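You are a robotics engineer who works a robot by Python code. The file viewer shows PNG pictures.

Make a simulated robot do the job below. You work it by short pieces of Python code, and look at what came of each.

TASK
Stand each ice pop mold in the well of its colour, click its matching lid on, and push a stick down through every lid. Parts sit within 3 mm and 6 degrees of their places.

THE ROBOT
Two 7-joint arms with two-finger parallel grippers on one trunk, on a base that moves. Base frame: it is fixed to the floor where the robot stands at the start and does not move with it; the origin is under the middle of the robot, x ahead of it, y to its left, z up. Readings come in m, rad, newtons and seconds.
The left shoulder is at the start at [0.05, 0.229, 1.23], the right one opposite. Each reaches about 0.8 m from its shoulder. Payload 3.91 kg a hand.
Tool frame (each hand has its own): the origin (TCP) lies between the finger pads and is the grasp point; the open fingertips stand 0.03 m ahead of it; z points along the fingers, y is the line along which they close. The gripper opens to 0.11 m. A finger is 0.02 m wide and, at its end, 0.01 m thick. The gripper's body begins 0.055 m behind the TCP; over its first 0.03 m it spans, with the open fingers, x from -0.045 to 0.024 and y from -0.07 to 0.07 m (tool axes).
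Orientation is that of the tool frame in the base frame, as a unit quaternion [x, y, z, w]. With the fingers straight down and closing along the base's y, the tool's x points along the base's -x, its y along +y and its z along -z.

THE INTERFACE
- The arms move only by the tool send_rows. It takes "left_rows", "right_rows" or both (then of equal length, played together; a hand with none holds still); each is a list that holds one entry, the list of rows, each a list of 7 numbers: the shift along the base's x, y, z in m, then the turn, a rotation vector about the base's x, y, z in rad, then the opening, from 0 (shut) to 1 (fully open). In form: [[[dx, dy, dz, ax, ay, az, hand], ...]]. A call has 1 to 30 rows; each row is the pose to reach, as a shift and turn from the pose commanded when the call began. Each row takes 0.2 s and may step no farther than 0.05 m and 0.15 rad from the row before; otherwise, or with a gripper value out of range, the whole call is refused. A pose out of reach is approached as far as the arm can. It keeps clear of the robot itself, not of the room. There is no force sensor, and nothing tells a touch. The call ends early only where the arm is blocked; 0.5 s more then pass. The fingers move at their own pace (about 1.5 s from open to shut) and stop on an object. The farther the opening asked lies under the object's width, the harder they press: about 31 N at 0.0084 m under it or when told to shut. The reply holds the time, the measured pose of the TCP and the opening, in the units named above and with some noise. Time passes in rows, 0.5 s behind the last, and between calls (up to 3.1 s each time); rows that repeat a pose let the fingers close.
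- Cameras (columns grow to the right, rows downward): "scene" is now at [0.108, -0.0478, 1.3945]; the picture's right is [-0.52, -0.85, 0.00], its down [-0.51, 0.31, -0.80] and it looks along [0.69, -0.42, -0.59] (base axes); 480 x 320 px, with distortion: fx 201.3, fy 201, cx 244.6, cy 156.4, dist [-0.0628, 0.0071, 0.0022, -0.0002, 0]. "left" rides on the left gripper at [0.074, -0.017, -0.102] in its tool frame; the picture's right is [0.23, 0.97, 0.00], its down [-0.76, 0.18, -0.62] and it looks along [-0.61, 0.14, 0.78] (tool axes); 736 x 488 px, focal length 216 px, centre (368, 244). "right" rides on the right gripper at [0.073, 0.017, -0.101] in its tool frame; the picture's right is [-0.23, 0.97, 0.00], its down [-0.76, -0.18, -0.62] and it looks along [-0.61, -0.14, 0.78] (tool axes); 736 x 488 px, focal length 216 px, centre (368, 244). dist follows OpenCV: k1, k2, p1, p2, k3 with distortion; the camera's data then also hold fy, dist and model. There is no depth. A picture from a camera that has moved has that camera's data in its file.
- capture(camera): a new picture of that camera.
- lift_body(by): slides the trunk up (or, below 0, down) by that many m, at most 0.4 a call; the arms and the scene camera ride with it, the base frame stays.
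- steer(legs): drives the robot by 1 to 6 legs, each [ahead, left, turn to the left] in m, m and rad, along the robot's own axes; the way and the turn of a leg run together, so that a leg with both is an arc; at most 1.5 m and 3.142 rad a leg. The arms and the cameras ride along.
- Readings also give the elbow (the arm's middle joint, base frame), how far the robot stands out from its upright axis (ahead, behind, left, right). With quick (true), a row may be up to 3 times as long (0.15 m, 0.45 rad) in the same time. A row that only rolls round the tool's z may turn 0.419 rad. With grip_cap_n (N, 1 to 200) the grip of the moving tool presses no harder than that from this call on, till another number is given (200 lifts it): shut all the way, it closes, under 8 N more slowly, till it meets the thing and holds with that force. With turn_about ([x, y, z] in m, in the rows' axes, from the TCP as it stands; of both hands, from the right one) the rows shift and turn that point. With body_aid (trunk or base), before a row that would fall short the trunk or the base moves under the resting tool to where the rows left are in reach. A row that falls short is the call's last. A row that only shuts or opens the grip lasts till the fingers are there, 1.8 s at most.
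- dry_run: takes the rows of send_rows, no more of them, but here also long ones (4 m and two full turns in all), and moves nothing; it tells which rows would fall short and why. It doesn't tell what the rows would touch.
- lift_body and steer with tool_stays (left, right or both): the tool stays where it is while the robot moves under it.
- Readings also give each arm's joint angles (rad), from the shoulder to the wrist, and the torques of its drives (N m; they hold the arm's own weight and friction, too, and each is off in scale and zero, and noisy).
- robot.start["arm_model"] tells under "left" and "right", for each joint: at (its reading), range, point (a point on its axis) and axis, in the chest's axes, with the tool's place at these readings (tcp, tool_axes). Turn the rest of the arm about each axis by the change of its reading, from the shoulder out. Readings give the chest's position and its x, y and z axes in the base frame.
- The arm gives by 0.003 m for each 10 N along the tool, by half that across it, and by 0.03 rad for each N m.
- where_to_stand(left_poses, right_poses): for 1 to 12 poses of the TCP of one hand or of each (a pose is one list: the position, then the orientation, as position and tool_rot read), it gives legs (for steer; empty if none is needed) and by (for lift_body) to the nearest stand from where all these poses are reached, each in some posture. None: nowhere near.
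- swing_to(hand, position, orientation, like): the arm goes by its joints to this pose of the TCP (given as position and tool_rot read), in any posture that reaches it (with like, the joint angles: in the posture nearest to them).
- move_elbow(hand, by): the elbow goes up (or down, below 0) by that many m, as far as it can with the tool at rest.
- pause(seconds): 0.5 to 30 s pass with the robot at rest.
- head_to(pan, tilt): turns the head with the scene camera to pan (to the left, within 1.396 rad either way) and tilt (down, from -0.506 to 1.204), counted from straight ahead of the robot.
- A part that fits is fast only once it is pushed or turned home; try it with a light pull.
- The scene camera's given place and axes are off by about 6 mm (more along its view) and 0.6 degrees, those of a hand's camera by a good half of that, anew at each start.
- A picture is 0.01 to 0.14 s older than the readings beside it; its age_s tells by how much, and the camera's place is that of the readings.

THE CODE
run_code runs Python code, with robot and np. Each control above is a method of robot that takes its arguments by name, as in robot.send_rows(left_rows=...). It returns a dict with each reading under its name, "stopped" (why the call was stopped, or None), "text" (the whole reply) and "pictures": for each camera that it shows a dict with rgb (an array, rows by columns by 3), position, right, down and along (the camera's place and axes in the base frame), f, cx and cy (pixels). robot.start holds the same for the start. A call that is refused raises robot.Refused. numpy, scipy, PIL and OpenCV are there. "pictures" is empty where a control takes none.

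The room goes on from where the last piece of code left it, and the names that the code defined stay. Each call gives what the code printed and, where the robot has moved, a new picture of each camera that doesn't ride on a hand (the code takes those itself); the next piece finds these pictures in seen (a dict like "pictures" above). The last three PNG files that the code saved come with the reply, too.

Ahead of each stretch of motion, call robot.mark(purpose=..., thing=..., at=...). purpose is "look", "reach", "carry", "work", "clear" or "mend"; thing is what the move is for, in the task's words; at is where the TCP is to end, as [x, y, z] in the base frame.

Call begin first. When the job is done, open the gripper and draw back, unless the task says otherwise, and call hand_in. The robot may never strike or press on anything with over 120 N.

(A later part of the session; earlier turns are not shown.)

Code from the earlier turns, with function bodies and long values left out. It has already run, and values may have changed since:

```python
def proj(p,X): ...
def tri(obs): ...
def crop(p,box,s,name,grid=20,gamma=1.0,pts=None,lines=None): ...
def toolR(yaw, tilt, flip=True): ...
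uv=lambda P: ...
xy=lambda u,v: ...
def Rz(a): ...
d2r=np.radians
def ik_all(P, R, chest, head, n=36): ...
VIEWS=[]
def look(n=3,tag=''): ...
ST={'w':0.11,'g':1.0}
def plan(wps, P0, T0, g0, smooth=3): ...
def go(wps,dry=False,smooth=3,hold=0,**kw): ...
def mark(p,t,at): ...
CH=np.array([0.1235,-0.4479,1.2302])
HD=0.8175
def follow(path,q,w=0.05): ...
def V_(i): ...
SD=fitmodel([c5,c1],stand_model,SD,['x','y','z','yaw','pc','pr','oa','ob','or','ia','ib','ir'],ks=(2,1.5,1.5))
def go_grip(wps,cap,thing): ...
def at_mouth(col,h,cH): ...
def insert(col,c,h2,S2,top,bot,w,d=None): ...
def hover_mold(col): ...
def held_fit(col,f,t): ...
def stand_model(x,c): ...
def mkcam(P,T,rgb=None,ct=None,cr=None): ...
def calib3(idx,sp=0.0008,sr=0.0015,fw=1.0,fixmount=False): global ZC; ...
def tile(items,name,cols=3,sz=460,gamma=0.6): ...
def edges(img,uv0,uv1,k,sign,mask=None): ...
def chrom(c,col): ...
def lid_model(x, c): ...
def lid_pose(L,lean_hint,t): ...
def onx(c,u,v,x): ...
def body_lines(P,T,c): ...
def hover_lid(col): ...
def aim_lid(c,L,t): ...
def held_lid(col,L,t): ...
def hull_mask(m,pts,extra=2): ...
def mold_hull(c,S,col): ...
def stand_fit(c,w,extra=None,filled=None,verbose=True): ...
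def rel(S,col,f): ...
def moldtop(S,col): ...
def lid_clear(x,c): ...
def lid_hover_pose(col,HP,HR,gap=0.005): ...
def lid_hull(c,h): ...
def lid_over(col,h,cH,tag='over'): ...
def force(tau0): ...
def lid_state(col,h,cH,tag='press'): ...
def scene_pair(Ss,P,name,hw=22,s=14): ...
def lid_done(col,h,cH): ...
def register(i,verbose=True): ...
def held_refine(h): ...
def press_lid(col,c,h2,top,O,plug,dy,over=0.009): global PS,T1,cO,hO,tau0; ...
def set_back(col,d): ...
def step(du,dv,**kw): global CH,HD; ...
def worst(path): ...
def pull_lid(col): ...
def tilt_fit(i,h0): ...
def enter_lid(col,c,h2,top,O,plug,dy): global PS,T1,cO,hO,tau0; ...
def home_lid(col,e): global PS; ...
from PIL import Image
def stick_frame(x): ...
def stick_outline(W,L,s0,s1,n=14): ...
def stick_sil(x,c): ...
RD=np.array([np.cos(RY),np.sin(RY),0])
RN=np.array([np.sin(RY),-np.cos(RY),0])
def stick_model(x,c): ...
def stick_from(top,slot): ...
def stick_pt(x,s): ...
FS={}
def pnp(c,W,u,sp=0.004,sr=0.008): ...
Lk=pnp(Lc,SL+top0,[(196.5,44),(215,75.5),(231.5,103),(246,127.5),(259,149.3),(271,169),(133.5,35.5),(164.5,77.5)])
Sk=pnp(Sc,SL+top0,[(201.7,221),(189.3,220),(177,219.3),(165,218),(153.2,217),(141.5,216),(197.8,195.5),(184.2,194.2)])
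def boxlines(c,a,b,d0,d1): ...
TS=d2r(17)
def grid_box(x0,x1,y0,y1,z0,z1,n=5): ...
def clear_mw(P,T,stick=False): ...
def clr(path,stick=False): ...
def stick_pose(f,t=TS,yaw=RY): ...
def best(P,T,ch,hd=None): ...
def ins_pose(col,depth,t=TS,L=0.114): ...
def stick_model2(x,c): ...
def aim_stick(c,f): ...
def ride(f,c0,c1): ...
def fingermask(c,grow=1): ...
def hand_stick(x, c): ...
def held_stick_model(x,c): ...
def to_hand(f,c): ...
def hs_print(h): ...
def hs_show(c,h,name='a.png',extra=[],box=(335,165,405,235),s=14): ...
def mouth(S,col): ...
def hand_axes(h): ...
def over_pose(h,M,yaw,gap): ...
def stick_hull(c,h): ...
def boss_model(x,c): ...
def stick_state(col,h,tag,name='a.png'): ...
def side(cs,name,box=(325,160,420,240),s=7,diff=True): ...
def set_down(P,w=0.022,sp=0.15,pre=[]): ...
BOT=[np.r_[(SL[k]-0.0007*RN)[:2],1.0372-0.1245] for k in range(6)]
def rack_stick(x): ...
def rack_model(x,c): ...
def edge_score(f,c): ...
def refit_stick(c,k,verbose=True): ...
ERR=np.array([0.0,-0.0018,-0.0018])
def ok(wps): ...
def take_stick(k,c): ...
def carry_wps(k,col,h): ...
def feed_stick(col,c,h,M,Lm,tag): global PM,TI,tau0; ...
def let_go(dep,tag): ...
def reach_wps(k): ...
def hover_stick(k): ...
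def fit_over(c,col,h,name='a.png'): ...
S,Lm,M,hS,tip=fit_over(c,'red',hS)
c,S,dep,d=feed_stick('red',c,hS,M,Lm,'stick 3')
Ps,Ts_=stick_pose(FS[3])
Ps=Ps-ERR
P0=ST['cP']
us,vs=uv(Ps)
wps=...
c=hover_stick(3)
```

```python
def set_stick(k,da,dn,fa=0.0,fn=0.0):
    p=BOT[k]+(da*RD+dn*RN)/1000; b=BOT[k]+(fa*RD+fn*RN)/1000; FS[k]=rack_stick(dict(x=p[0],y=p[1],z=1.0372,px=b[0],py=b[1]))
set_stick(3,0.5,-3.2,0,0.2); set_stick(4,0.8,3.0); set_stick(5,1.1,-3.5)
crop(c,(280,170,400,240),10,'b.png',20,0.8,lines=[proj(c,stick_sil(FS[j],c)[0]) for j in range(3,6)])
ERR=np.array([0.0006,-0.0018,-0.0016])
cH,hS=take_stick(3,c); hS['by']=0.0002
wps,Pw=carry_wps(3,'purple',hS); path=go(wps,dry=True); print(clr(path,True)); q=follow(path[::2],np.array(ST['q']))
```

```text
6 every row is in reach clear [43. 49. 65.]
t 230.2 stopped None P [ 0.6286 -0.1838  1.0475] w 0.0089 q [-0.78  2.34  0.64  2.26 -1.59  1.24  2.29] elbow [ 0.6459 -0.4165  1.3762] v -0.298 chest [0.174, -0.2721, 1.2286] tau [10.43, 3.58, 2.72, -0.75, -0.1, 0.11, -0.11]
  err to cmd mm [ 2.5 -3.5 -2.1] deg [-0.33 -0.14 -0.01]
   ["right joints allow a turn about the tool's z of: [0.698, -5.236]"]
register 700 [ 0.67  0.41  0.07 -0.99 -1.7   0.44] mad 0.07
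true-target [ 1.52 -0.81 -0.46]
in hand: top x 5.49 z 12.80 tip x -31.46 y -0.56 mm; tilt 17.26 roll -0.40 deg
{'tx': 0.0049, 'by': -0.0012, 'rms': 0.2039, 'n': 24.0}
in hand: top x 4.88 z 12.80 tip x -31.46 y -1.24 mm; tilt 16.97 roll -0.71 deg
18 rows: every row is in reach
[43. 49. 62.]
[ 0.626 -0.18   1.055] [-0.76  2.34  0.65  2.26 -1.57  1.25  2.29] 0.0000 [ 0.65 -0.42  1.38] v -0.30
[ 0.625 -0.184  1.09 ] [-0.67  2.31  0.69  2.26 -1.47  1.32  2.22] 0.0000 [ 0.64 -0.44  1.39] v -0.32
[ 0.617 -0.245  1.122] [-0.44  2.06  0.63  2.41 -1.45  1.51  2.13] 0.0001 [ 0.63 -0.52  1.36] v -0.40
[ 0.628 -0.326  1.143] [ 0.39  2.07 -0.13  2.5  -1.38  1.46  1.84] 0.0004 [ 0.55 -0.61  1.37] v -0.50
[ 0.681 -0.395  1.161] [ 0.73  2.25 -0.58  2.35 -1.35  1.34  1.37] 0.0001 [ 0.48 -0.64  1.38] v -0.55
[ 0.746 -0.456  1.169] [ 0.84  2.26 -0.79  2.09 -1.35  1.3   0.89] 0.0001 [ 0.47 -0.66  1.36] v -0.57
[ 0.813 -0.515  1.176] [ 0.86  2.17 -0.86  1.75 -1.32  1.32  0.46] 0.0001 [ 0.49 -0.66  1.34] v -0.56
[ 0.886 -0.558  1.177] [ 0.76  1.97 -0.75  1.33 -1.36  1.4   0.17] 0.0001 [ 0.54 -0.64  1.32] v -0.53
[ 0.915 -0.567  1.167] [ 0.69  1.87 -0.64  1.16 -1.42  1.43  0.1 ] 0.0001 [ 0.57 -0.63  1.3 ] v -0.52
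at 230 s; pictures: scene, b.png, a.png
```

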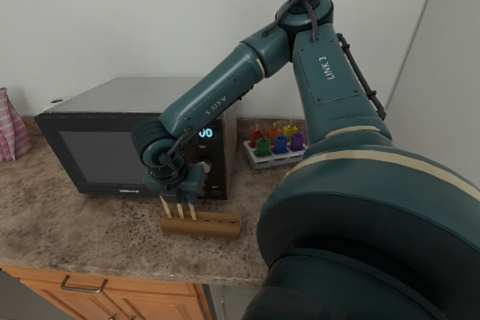

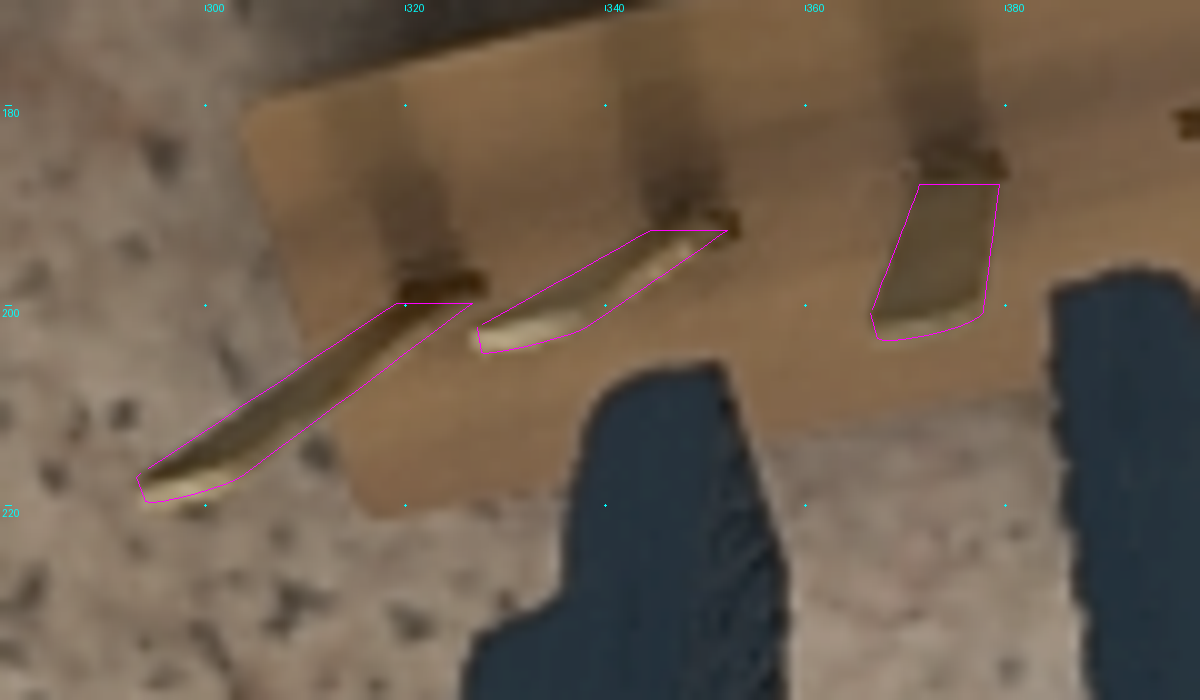

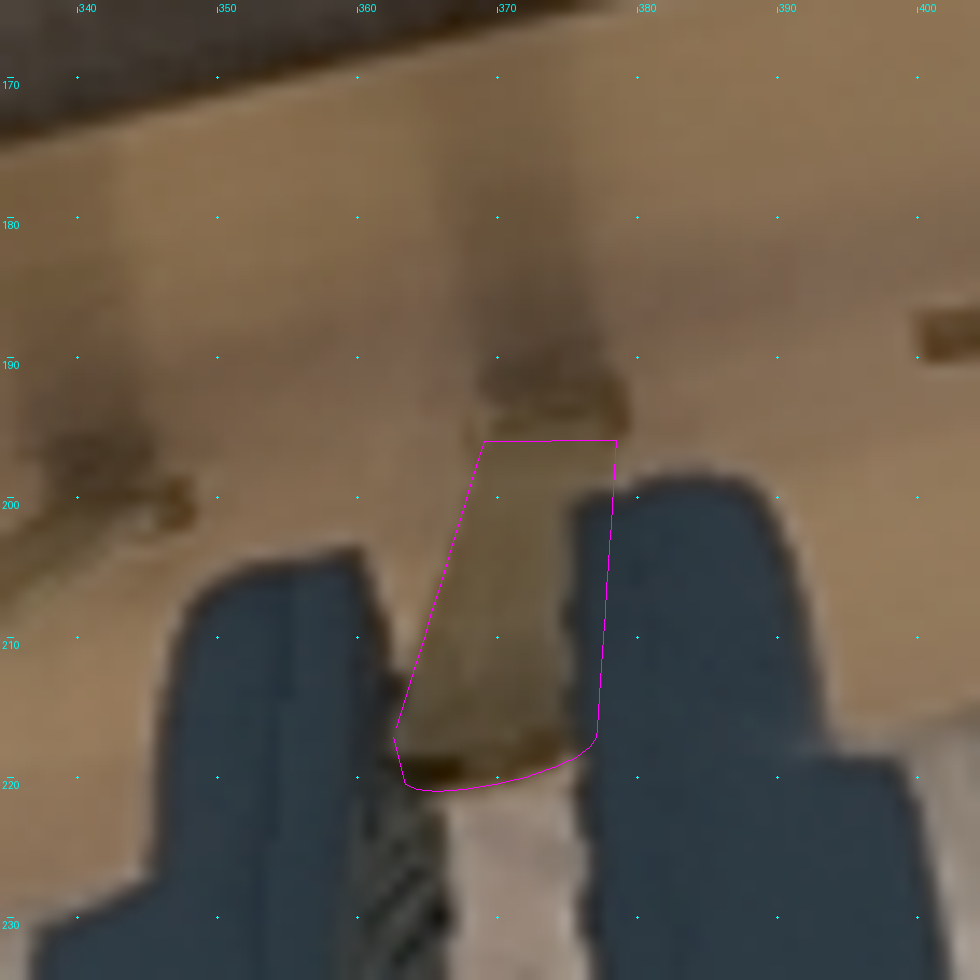

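```python
def carry_wps(k,col,h,off=(-0.001,0.002,0.0018)):
    ax=stick_frame(FS[k])[1][:,2]; P0=ST['cP'].copy(); Pw,Tw=over_pose(h,mouth(SD,col),SD['yaw'],0.006); Pw=Pw+off
    u0,v0=uv(P0); uw,vw=uv(Pw); zt=Pw[2]+0.013
    w_=[(P0+0.034*ax,None,None,0.4),(P0+0.034*ax+[0,0,0.022],None,None,0.8),(np.r_[xy(0.667,-0.175),1.135],None),(np.r_[xy(0.75,-0.258),1.16],None),
        (np.r_[xy(uw-0.08,min(vw+0.025,-0.27)),zt],Tw),(Pw+[-0.012,0,0.013],Tw),(Pw+[0,0,0.010],Tw,None,0.5),(Pw,Tw,None,0.2)]
    return w_,Pw
wps,Pw=carry_wps(3,'purple',hS); path=plan(wps,ST['cP'],ST['cT'],ST['g']); cl=clr(path,True); print(cl,worst(path)[:,0].min())
if ok(wps) and cl.min()>22:
    mark('carry','stick',Pw); go(wps)
    c=look(4,'stick 4 over purple'); S,Lm,M,hS,tip=fit_over(c,'purple',hS); crop(c,(340,160,410,230),14,'b.png',10,0.7)
```

```text
[33. 49. 48.] 0.24923567301180743
18 every row is in reach clear [33. 49. 48.]
t 234.9 stopped None P [ 0.9165 -0.5684  1.1648] w 0.0089 q [-0.95  1.46  1.5   1.15 -1.91  1.74  0.07] elbow [ 0.5936 -0.6127  1.2193] v -0.500 chest [0.1729, -0.2717, 1.2272] tau [4.22, 8.47, 3.44, 2.35, 0.07, -0.5, -0.04]
  err to cmd mm [ 2.6 -1.7 -0.1] deg [-0.34 -0.01 -0.28]
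   ["right joints allow a turn about the tool's z of: [2.967, -2.967]"]
{'x': 0.9459, 'y': -0.4947, 'z': 0.9612, 'yaw': 8.2, 'rms': 0.1514, 'n': 215.0}
{'bx': -0.0311, 'by': -0.0004, 'rms': 0.3533, 'n': 55.0}
in hand: top x 4.88 z 12.80 tip x -31.06 y -0.36 mm; tilt 16.78 roll -0.30 deg
{'x': 0.9244, 'y': -0.5697, 'yaw': 98.36, 'rms': 0.2852, 'n': 62.0}
lid-well [ 0.79  0.19 53.8   0.16]
tip-mouth mm (far,left,up) [1.01 1.79 6.46] stick lean deg [-0.06 -0.17] yaw -0.58
at 235 s; pictures: scene, a.png, b.png
```

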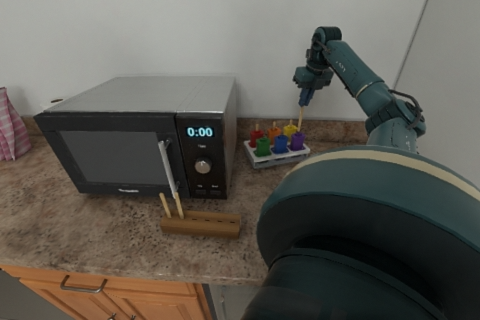

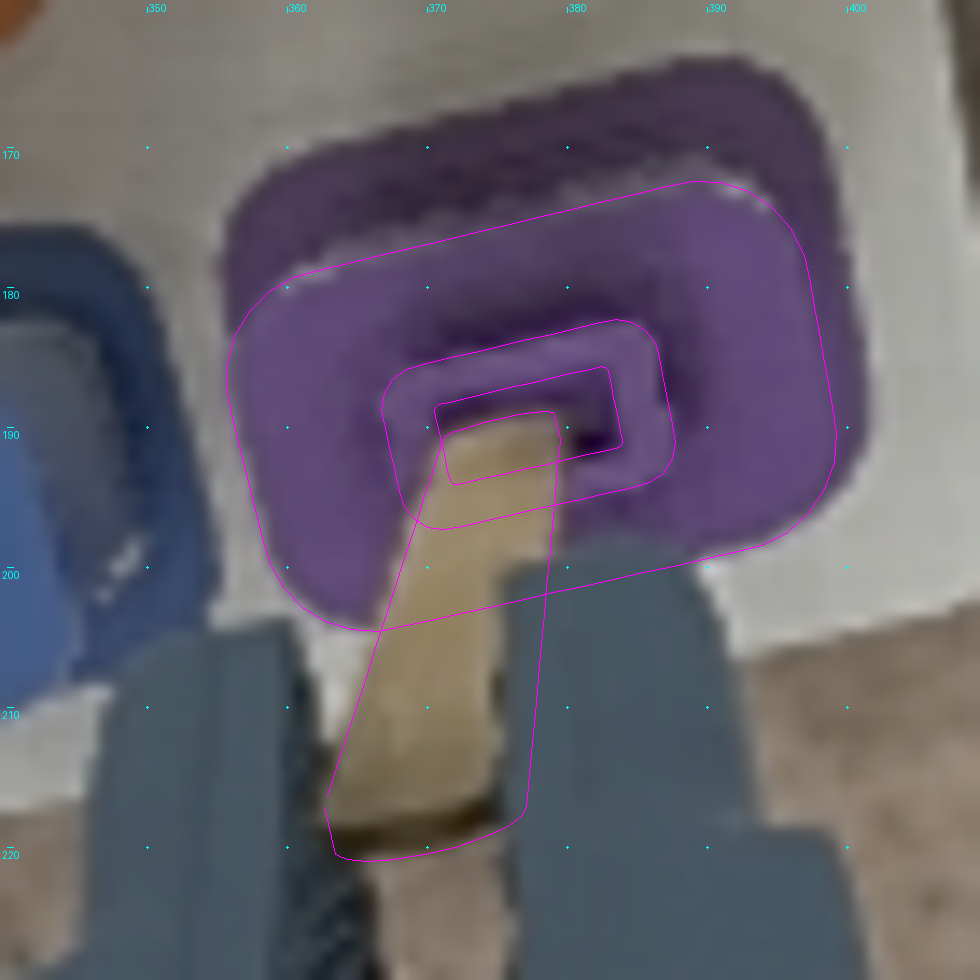

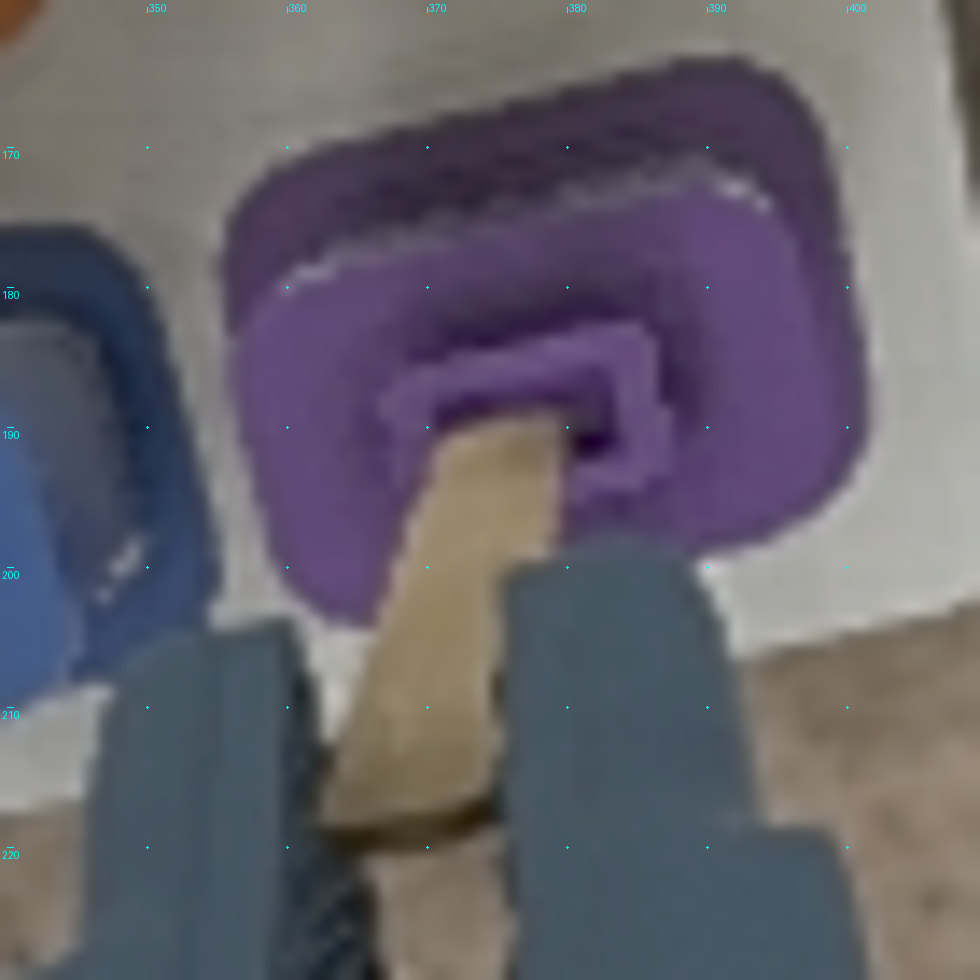

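```python
res=feed_stick('purple',c,hS,M,Lm,'stick 4')
if res: c,S,dep,d=res
```

```text
5 every row is in reach clear [194. 385. 296.]
t 236.3 stopped None P [ 0.916  -0.5706  1.1443] w 0.0089 q [-0.86  1.43  1.38  1.17 -1.9   1.71  0.05] elbow [ 0.5885 -0.6169  1.2064] v -0.505 chest [0.1728, -0.2714, 1.228] tau [2.89, 9.64, 3.6, 2.46, 0.03, -0.45, -0.08]
  err to cmd mm [ 2.4 -1.8 -1.2] deg [-0.04 -0.01 -0.  ]
   ["right joints allow a turn about the tool's z of: [2.967, -2.967]"]
force [-1.9 -2.   1.5]
by hand: depth 14.9 mm (commanded 13.0), top above boss 109.6; axis-mouth (far,left) [-0.04  0.1 ] lean [0.3  0.01]
t 238.3 stopped None P [ 0.9168 -0.5689  1.0593] w 0.0089 q [-0.76  1.32  1.09  1.23 -1.88  1.5   0.08] elbow [ 0.5703 -0.6274  1.179 ] v -0.519 chest [0.1719, -0.2706, 1.2311] tau [0.1, 7.78, 1.29, 1.04, 0.34, 0.0, -0.07]
  err to cmd mm [ 3.2 -0.1  3.3] deg [-0.29 -0.46 -0.01]
   ["right joints allow a turn about the tool's z of: [2.967, -2.967]"]
force [-2.3 -0.6  8.1]
by hand: depth 97.9 mm (commanded 102.5), top above boss 26.6; axis-mouth (far,left) [ 0.58 -0.36] lean [ 0.05 -0.44]
at 238 s; pictures: scene, c.png, a.png
```

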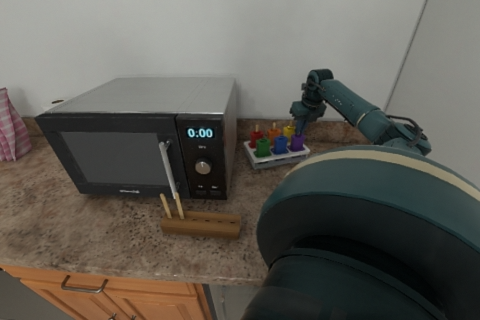

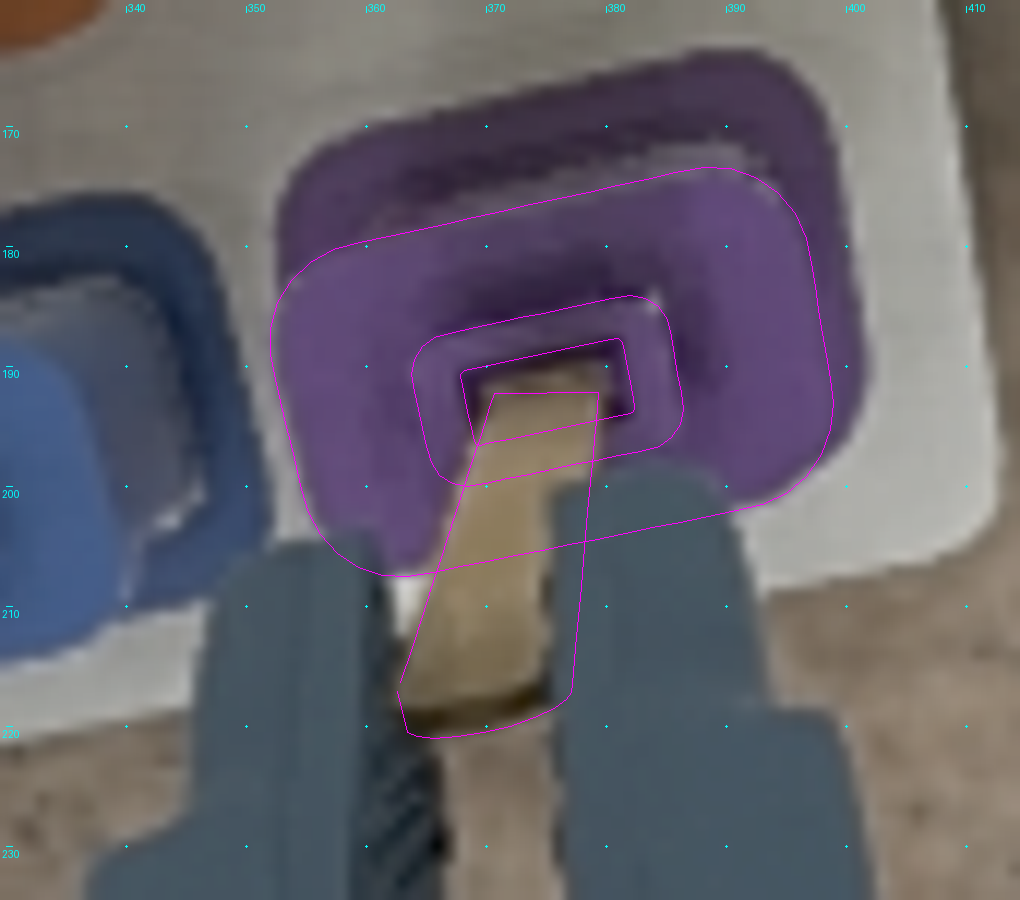

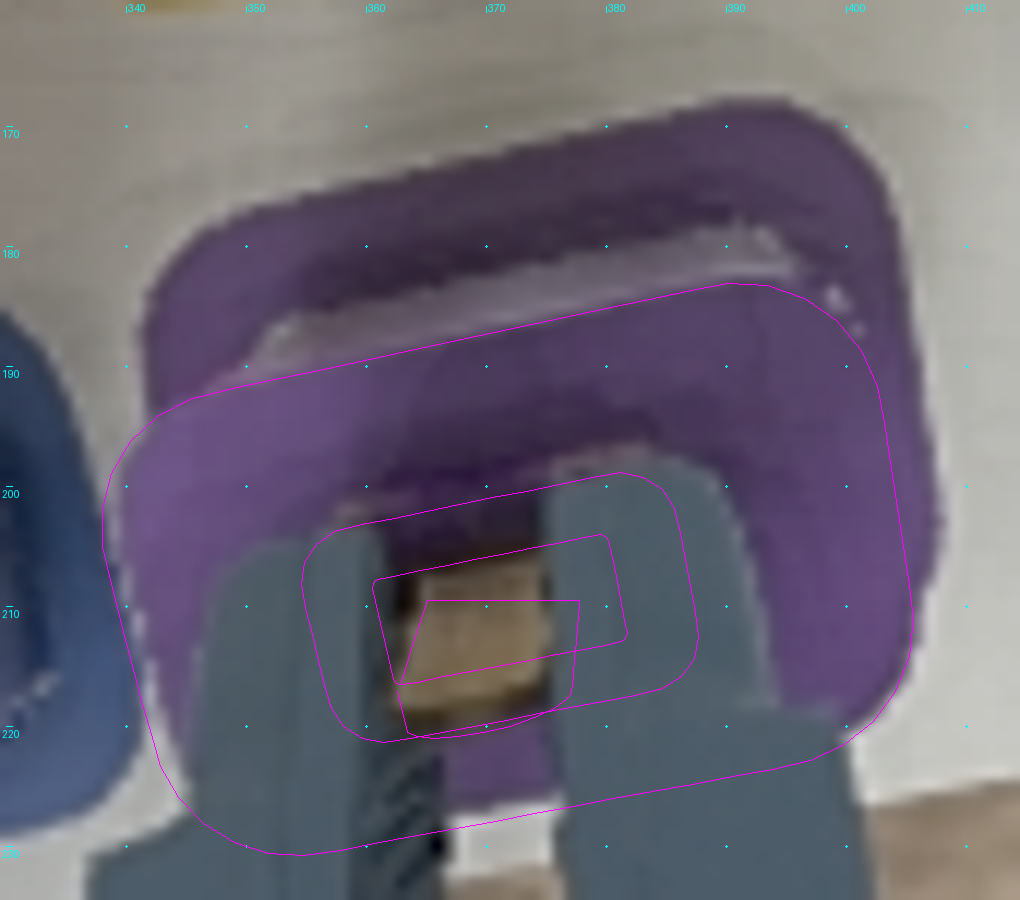

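```python
let_go(dep,'stick 4')
def arm_clear(P,T):
    out=[]
    for m,q,el in ik_all(P,T,CH,HD,90):
        W=P-0.19*T[:,2]; Q=el+np.outer(np.linspace(0,1,20),W-el); U=np.c_[Q[:,:2]@Rz(d2r(-10))[:2,:2],Q[:,2]]
        out.append((np.linalg.norm(np.maximum(np.maximum(np.array((0.755,-0.15,0.9))-U,U-np.array((1.15,0.4,1.205))),0),axis=1).min(),el[2],uv(el)[1]))
    out=np.array(out); o=out[out[:,2]<-0.15]; return o[o[:,0].argmin()].round(3), out[:,0].min().round(3)
for k in (4,5):
    Pk,Tk=stick_pose(FS[k]); print(k,arm_clear(Pk,Tk),clr([(Pk,Tk,0)]))
ERR=np.array([0.002,-0.0022,-0.0016])
def reach_wps(k):
    Ps,Ts_=stick_pose(FS[k]); Ps=Ps-ERR; P0=ST['cP']; u0,v0=uv(P0); us,vs=uv(Ps)
    return [(P0+[0,0,0.038],None),(np.r_[xy(0.86,min(-0.275,v0+0.06)),1.105],toolR(d2r(-2),TS)),(np.r_[xy(0.745,-0.255),1.10],Ts_),(np.r_[xy(0.664,-0.175),1.097],Ts_),(np.r_[xy(us,vs-0.02),1.092],Ts_),(Ps+[0,0,0.036],Ts_,0.022,0.7),(Ps+[0,0,0.027],Ts_,0.022,0.4)],Ps
wps,Ps=reach_wps(4); print(ok(wps))
```

```text
t 239.1 stopped None P [ 0.9172 -0.5691  1.058 ] w 0.0221 q [-0.76  1.32  1.09  1.22 -1.88  1.5   0.08] elbow [ 0.572  -0.6277  1.1825] v -0.519 chest [0.1728, -0.2721, 1.2296] tau [3.18, 11.26, 4.11, 2.03, 0.02, -0.35, -0.07]
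  err to cmd mm [ 3.6 -0.3 -2.2] deg [-0.14  0.12 -0.  ]
   ["right joints allow a turn about the tool's z of: [2.967, -2.967]"]
4 (array([ 0.077,  1.2  , -0.298]), np.float64(0.077)) [25. 32. 60.]
5 (array([ 0.067,  1.21 , -0.259]), np.float64(0.067)) [38. 19. 74.]
16 every row is in reach clear [33. 36. 48.]
True
at 239 s; pictures: scene, b.png
```

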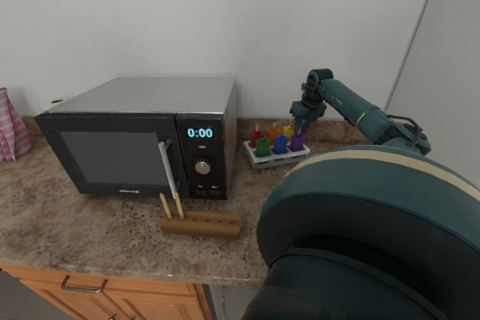

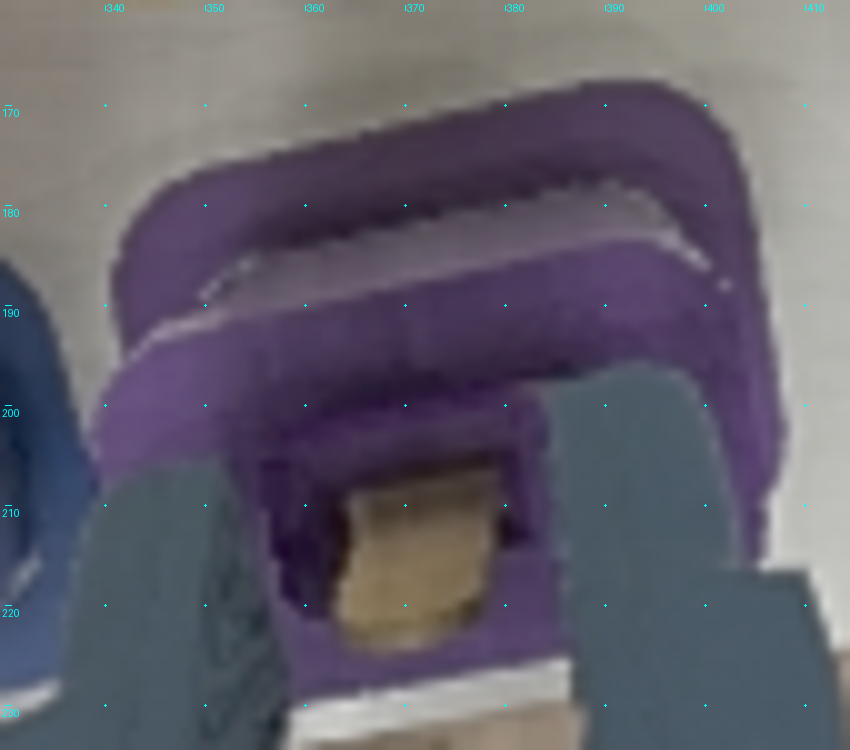

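```python
mark('reach','stick',Ps); go(wps)
c=look(4,'stick 5 hover'); c=register(len(VIEWS)-1); print('true-cmd',((c['P']-ST['cP'])*1000).round(2))
for j in (4,5): refit_stick(c,j)
crop(c,(300,160,420,240),10,'a.png',20,0.8,lines=[proj(c,stick_sil(FS[j],c)[0]) for j in range(4,6)])
Image.fromarray(c['rgb']).resize((1104,732),Image.BICUBIC).save('b.png')
```

```text
t 242.7 stopped None P [ 0.6402 -0.1514  1.076 ] w 0.0221 q [-0.91  2.29  0.89  2.11 -1.5   1.39  2.15] elbow [ 0.657  -0.4176  1.3506] v -0.297 chest [0.1737, -0.2699, 1.2277] tau [11.02, 3.1, 3.73, -1.38, -0.15, -0.03, -0.19]
  err to cmd mm [ 0.1 -2.7 -1.1] deg [-0.07  0.08 -0.03]
   ["right joints allow a turn about the tool's z of: [0.873, -5.061]"]
register 700 [ 1.75 -0.33  0.87 -0.39 -1.77  1.34] mad 0.08
true-cmd [ 1.82 -3.02 -0.24]
stick 5 top rel. slot (along,far) 1.07 4.56; foot 0.06 0.02; rms 0.44 n 47
stick 6 top rel. slot (along,far) 1.51 -4.44; foot -0.11 -0.03; rms 0.16 n 33
at 243 s; pictures: scene, a.png, b.png
```

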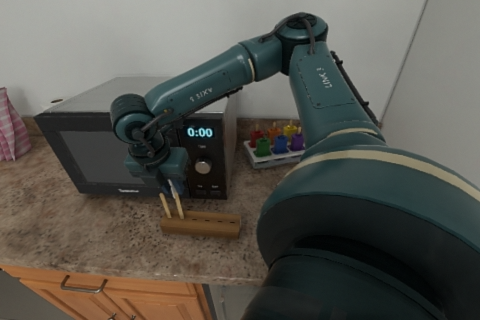

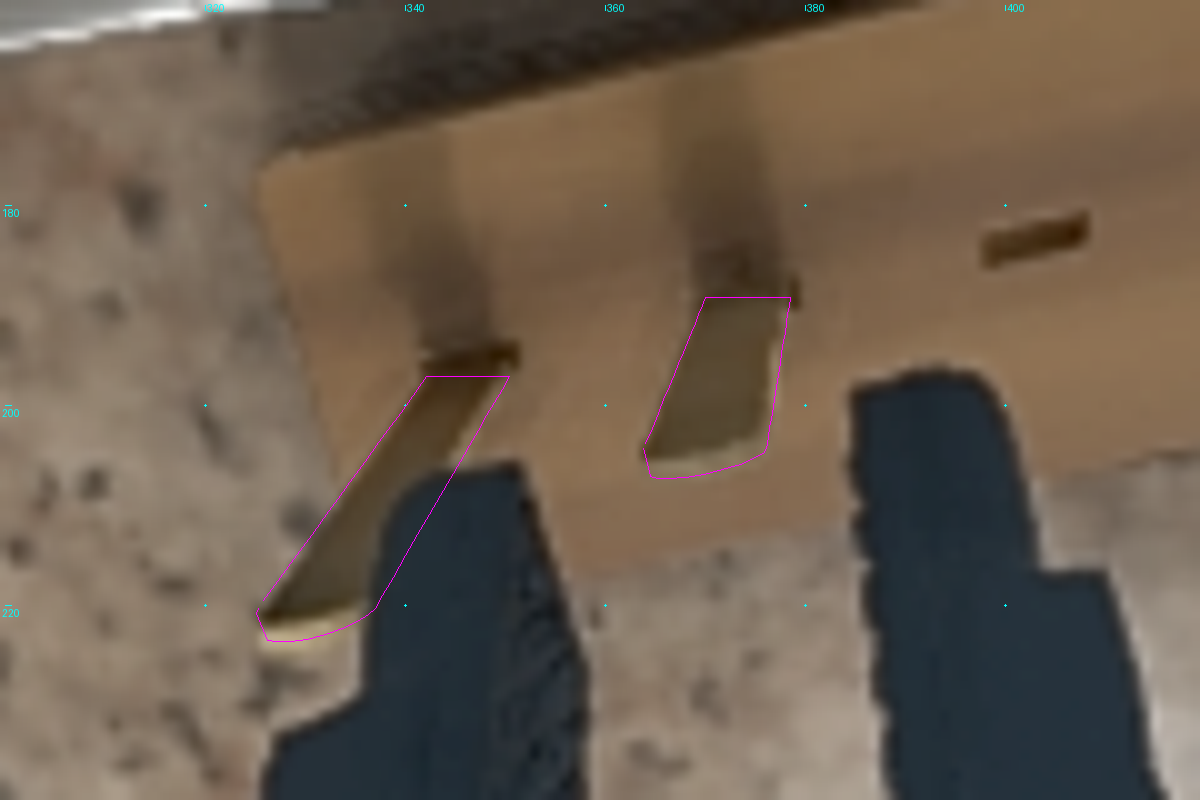

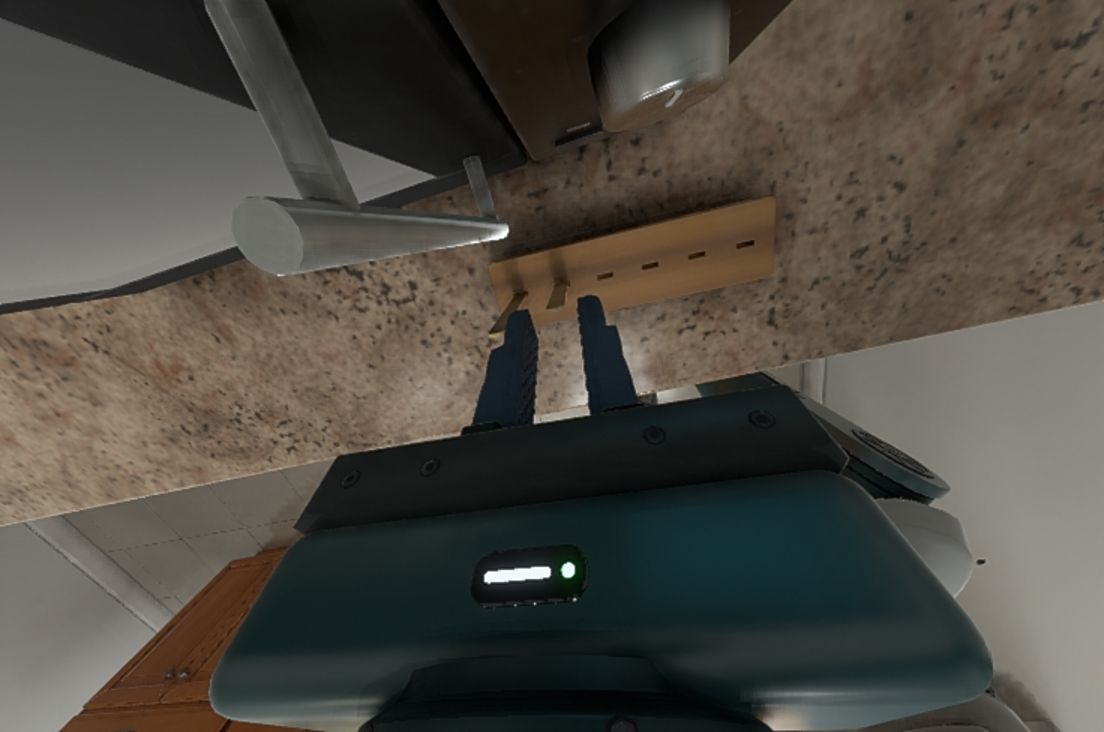

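```python
X,e=tri([(Lk,158,250.5),(Sk,127.7,142),(c,178.5,156)]); print('handle top',X,uv(X),e)
set_stick(4,0.9,2.7); set_stick(5,1.4,-4.0)
if X[2]<1.152:
    cH,hS=take_stick(4,c); hS['by']=0.0
    wps,Pw=carry_wps(4,'blue',hS,(-0.002,0.0012,0.001)); path=plan(wps,ST['cP'],ST['cT'],ST['g']); cl=clr(path,True); print(cl,worst(path)[:,0].min(),ok(wps))
```

```text
handle top [ 0.704  -0.1342  1.1481] [ 0.7166 -0.0099] [array([-0.3, -0.5]), array([-0.4, -0. ]), array([ 0. , -1.7])]
4 every row is in reach clear [28. 31. 60.]
t 244.3 stopped None P [ 0.6432 -0.1485  1.0465] w 0.0088 q [-0.96  2.31  0.85  2.11 -1.57  1.33  2.19] elbow [ 0.6635 -0.4071  1.3428] v -0.286 chest [0.1737, -0.2699, 1.2277] tau [11.67, 2.85, 3.36, -0.86, -0.12, 0.07, -0.12]
  err to cmd mm [ 3.3 -0.5 -2.2] deg [-0.    0.12  0.09]
   ["right joints allow a turn about the tool's z of: [0.698, -5.061]"]
register 620 [-0.75 -2.08  0.38 -1.27 -0.79  0.25] mad 0.07
true-target [ 0.61  0.08 -1.61]
in hand: top x 6.88 z 12.03 tip x -29.32 y 0.52 mm; tilt 16.90 roll 0.10 deg
{'tx': 0.007, 'by': -0.0004, 'rms': 0.1374, 'n': 20.0}
in hand: top x 6.97 z 12.03 tip x -29.32 y -0.39 mm; tilt 16.94 roll -0.32 deg
17 every row is in reach clear [28. 34. 48.]
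[28. 34. 48.] 0.2562302673050746 True
at 244 s; pictures: scene, a.png
```

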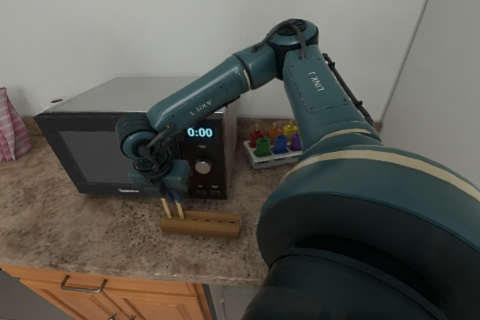

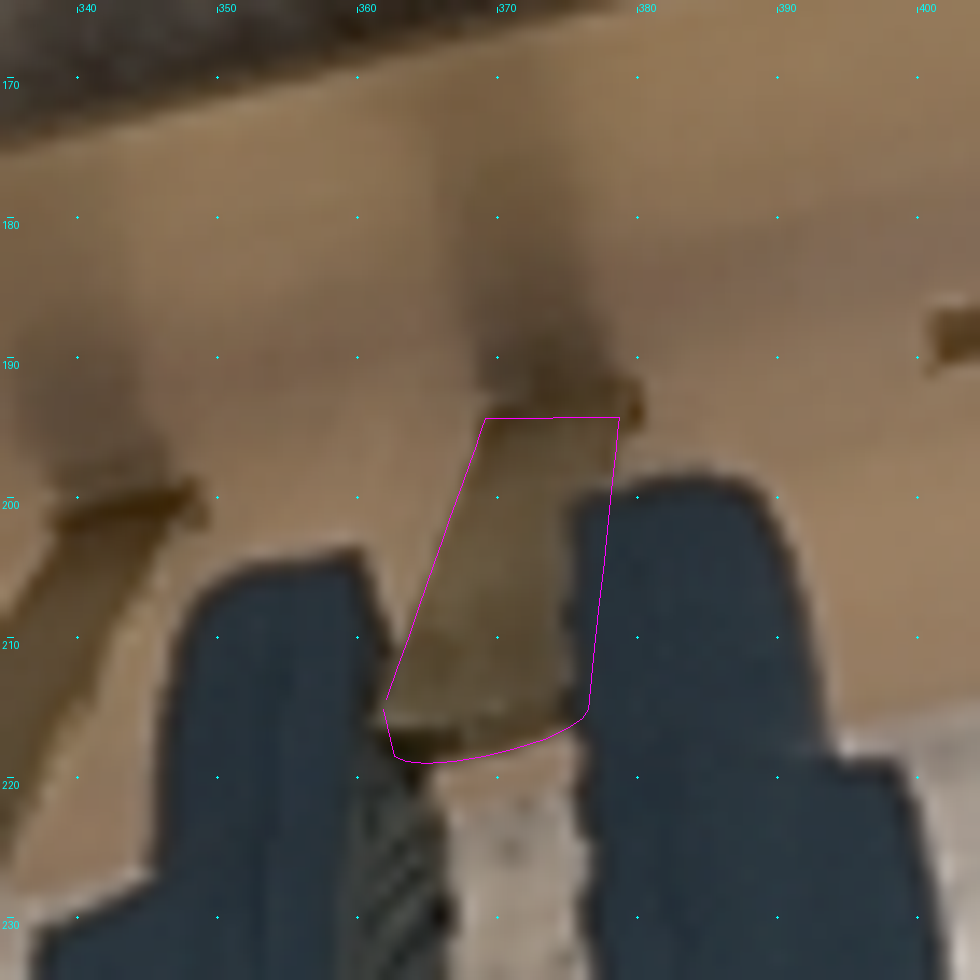

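```python
mark('carry','stick',Pw); go(wps)
c=look(4,'stick 5 over blue'); S,Lm,M,hS,tip=fit_over(c,'blue',hS); crop(c,(340,160,410,230),14,'b.png',10,0.7)
```

```text
t 248.7 stopped None P [ 0.9017 -0.4987  1.1625] w 0.0088 q [-0.89  1.48  1.37  1.35 -1.85  1.74  0.29] elbow [ 0.5968 -0.6079  1.216 ] v -0.495 chest [0.1732, -0.2715, 1.2241] tau [4.65, 9.13, 3.82, 1.74, 0.03, -0.39, -0.1]
  err to cmd mm [ 1.1 -0.7 -0.2] deg [-0.01  0.13  0.02]
   ["right joints allow a turn about the tool's z of: [2.618, -3.142]"]
{'x': 0.944, 'y': -0.4924, 'z': 0.962, 'yaw': 8.23, 'rms': 0.1477, 'n': 230.0}
{'bx': -0.0293, 'by': 0.0, 'rms': 0.0, 'n': 2.0}
in hand: top x 6.97 z 12.03 tip x -29.32 y 0.00 mm; tilt 16.94 roll -0.14 deg
{'x': 0.9119, 'y': -0.4976, 'yaw': 98.16, 'rms': 0.2523, 'n': 23.0}
lid-well [ 0.19 -0.61 53.8  -0.08]
tip-mouth mm (far,left,up) [-0.43  0.02  4.69] stick lean deg [-0.01  0.13] yaw -0.09
at 249 s; pictures: scene, a.png, b.png
```

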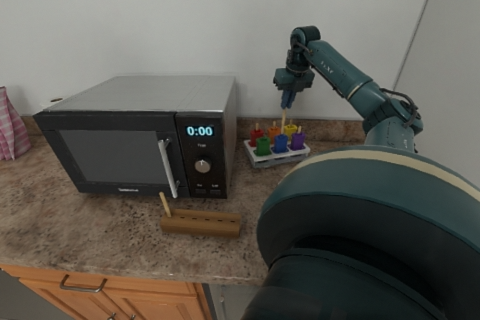

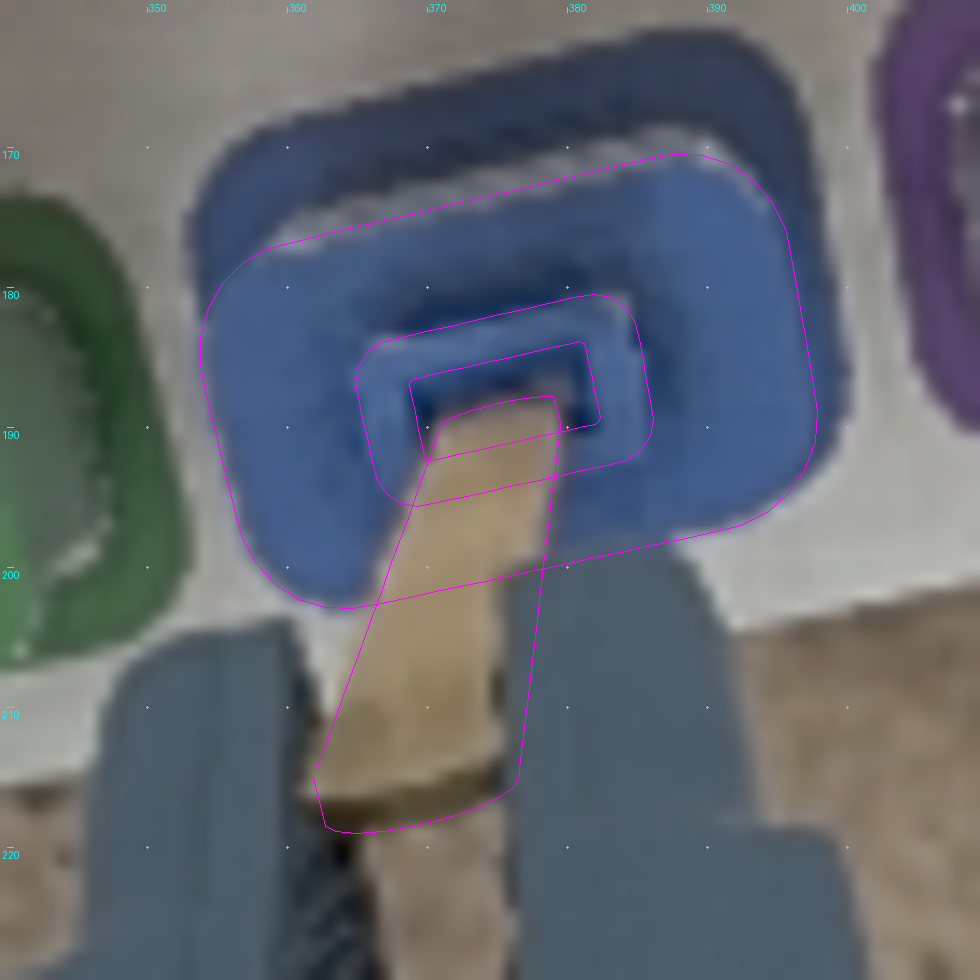

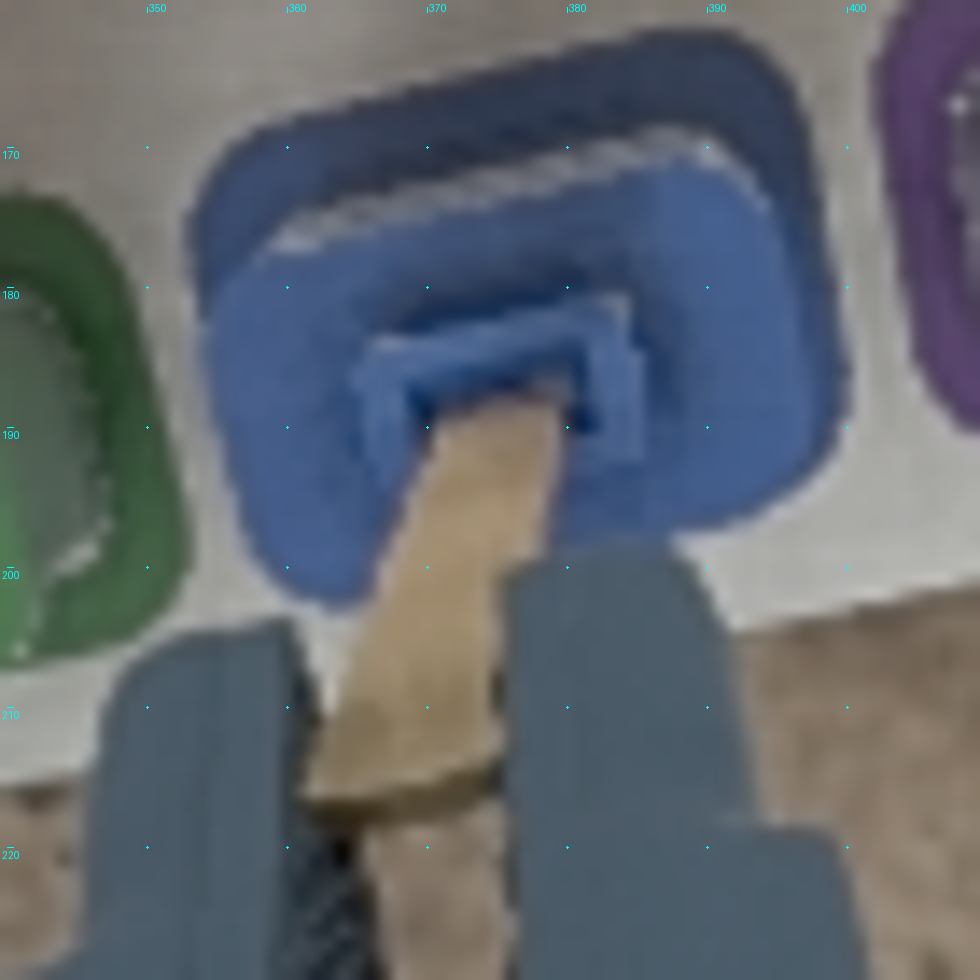

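```python
res=feed_stick('blue',c,hS,M,Lm,'stick 5')
if res: c,S,dep,d=res
```

```text
5 every row is in reach clear [127. 312. 226.]
t 250.0 stopped None P [ 0.9042 -0.4996  1.1435] w 0.0088 q [-0.9   1.45  1.34  1.37 -1.84  1.7   0.3 ] elbow [ 0.592  -0.6131  1.2117] v -0.501 chest [0.1733, -0.2715, 1.2241] tau [3.71, 8.27, 3.68, 1.66, -0.01, -0.44, -0.08]
  err to cmd mm [ 3.5 -1.5 -1.6] deg [-0.09  0.07 -0.03]
   ["right joints allow a turn about the tool's z of: [2.618, -3.316]"]
force [0.2 0.6 1.7]
by hand: depth 13.2 mm (commanded 13.0), top above boss 111.3; axis-mouth (far,left) [-0.1   0.04] lean [-0.07 -0.06]
t 251.9 stopped None P [ 0.9033 -0.4998  1.0588] w 0.0088 q [-0.84  1.36  1.07  1.42 -1.84  1.48  0.33] elbow [ 0.5752 -0.625   1.1862] v -0.516 chest [0.1724, -0.2712, 1.2257] tau [1.88, 7.31, 2.82, 0.94, 0.01, -0.12, -0.13]
  err to cmd mm [ 2.6 -1.7  3.3] deg [-0.06 -0.15 -0.04]
   ["right joints allow a turn about the tool's z of: [2.618, -3.316]"]
force [0.3 1.8 4.7]
by hand: depth 97.5 mm (commanded 102.5), top above boss 27.0; axis-mouth (far,left) [ 0.03 -0.21] lean [-0.04 -0.28]
at 252 s; pictures: scene, c.png, a.png
```

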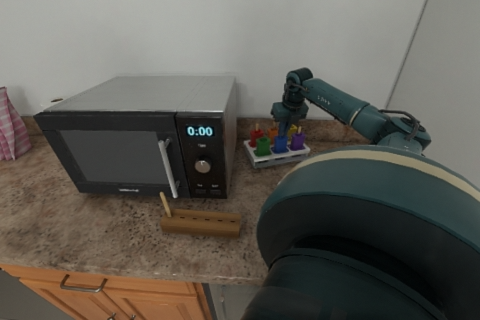

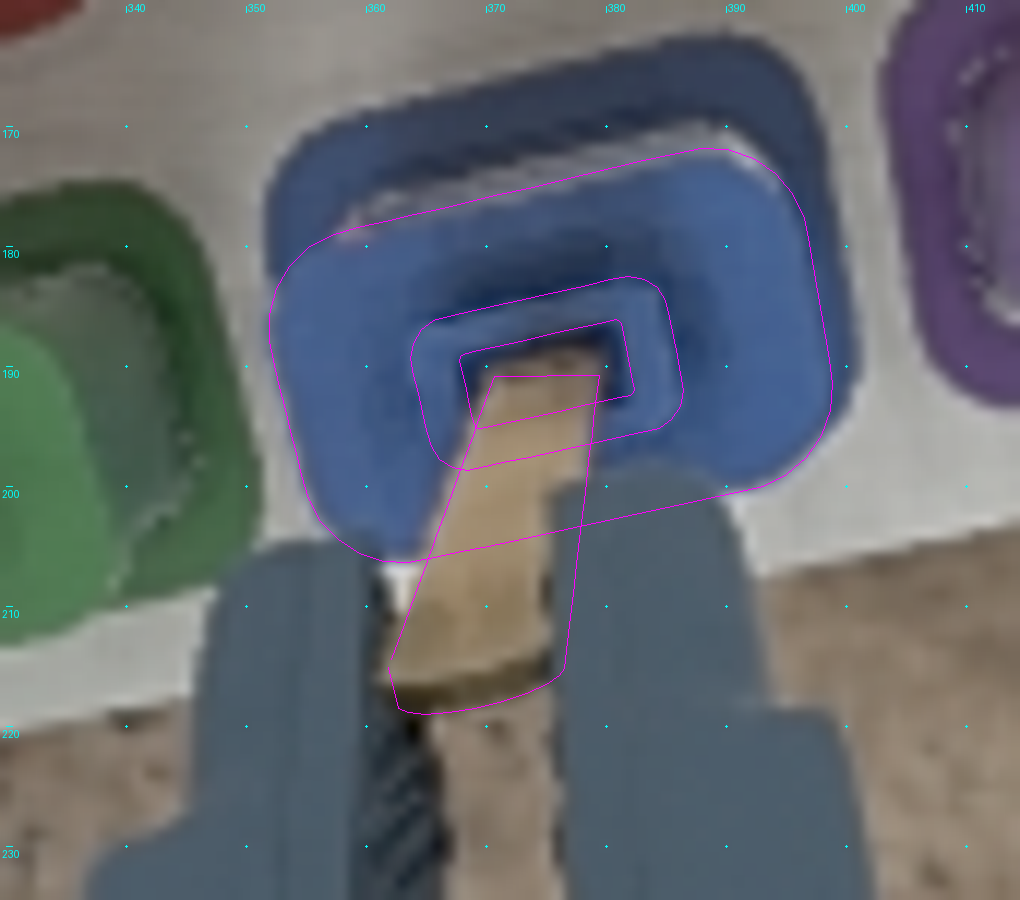

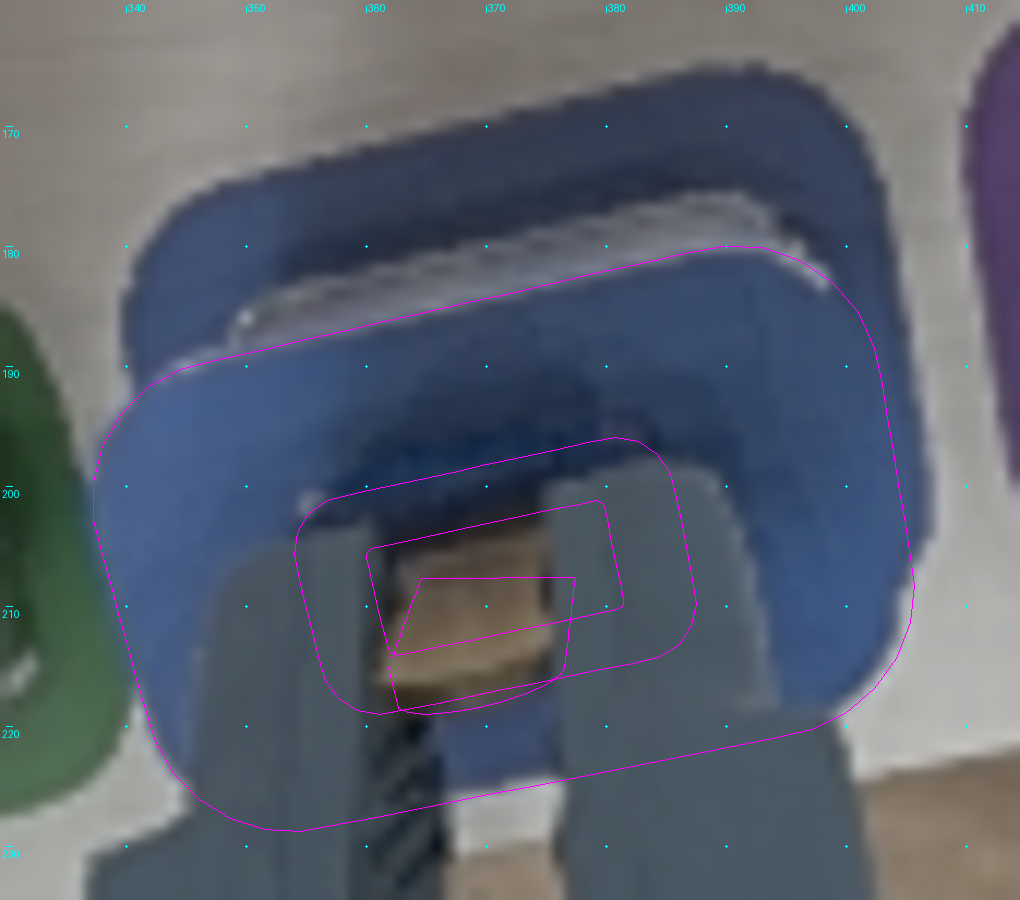

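```python
let_go(dep,'stick 5')
DEP=0.014; ERR=np.array([0.002,-0.0026,-0.0016])
wps,Ps=reach_wps(5); print(clr([(*stick_pose(FS[5]),0)]))
if ok(wps):
    mark('reach','stick',Ps); go(wps)
    c=look(4,'stick 6 hover'); c=register(len(VIEWS)-1); print('true-cmd',((c['P']-ST['cP'])*1000).round(2))
    f6=refit_stick(c,5)
    crop(c,(320,160,420,240),10,'a.png',20,0.8,lines=[proj(c,stick_sil(FS[5],c)[0])])
    Image.fromarray(c['rgb']).resize((1104,732),Image.BICUBIC).save('c.png')
```

```text
t 252.6 stopped None P [ 0.9029 -0.5012  1.0591] w 0.0218 q [-0.84  1.35  1.08  1.43 -1.85  1.49  0.32] elbow [ 0.5755 -0.6258  1.188 ] v -0.516 chest [0.1723, -0.2713, 1.2255] tau [3.75, 9.78, 4.38, 1.14, -0.01, -0.3, -0.15]
  err to cmd mm [ 2.2 -3.1 -1.2] deg [ 0.03 -0.1  -0.07]
   ["right joints allow a turn about the tool's z of: [2.618, -3.316]"]
[39. 22. 74.]
16 every row is in reach clear [35. 38. 48.]
t 256.3 stopped None P [ 0.6434 -0.1131  1.0781] w 0.0218 q [-0.98  2.42  0.95  2.   -1.52  1.42  2.19] elbow [ 0.6588 -0.373   1.3555] v -0.253 chest [0.1734, -0.2713, 1.2289] tau [12.74, 1.14, 3.68, -1.33, -0.22, 0.01, -0.14]
  err to cmd mm [ 3.  -0.2 -1.5] deg [ 0.03  0.05 -0.  ]
   ["right joints allow a turn about the tool's z of: [0.698, -5.061]"]
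register 674 [ 0.23 -1.69  0.08 -2.39 -0.04 -0.08] mad 0.07
true-cmd [ 3.26 -1.89 -1.41]
stick 6 top rel. slot (along,far) 0.96 -4.10; foot 0.04 0.08; rms 0.15 n 45
at 256 s; pictures: scene, b.png, a.png, c.png
```

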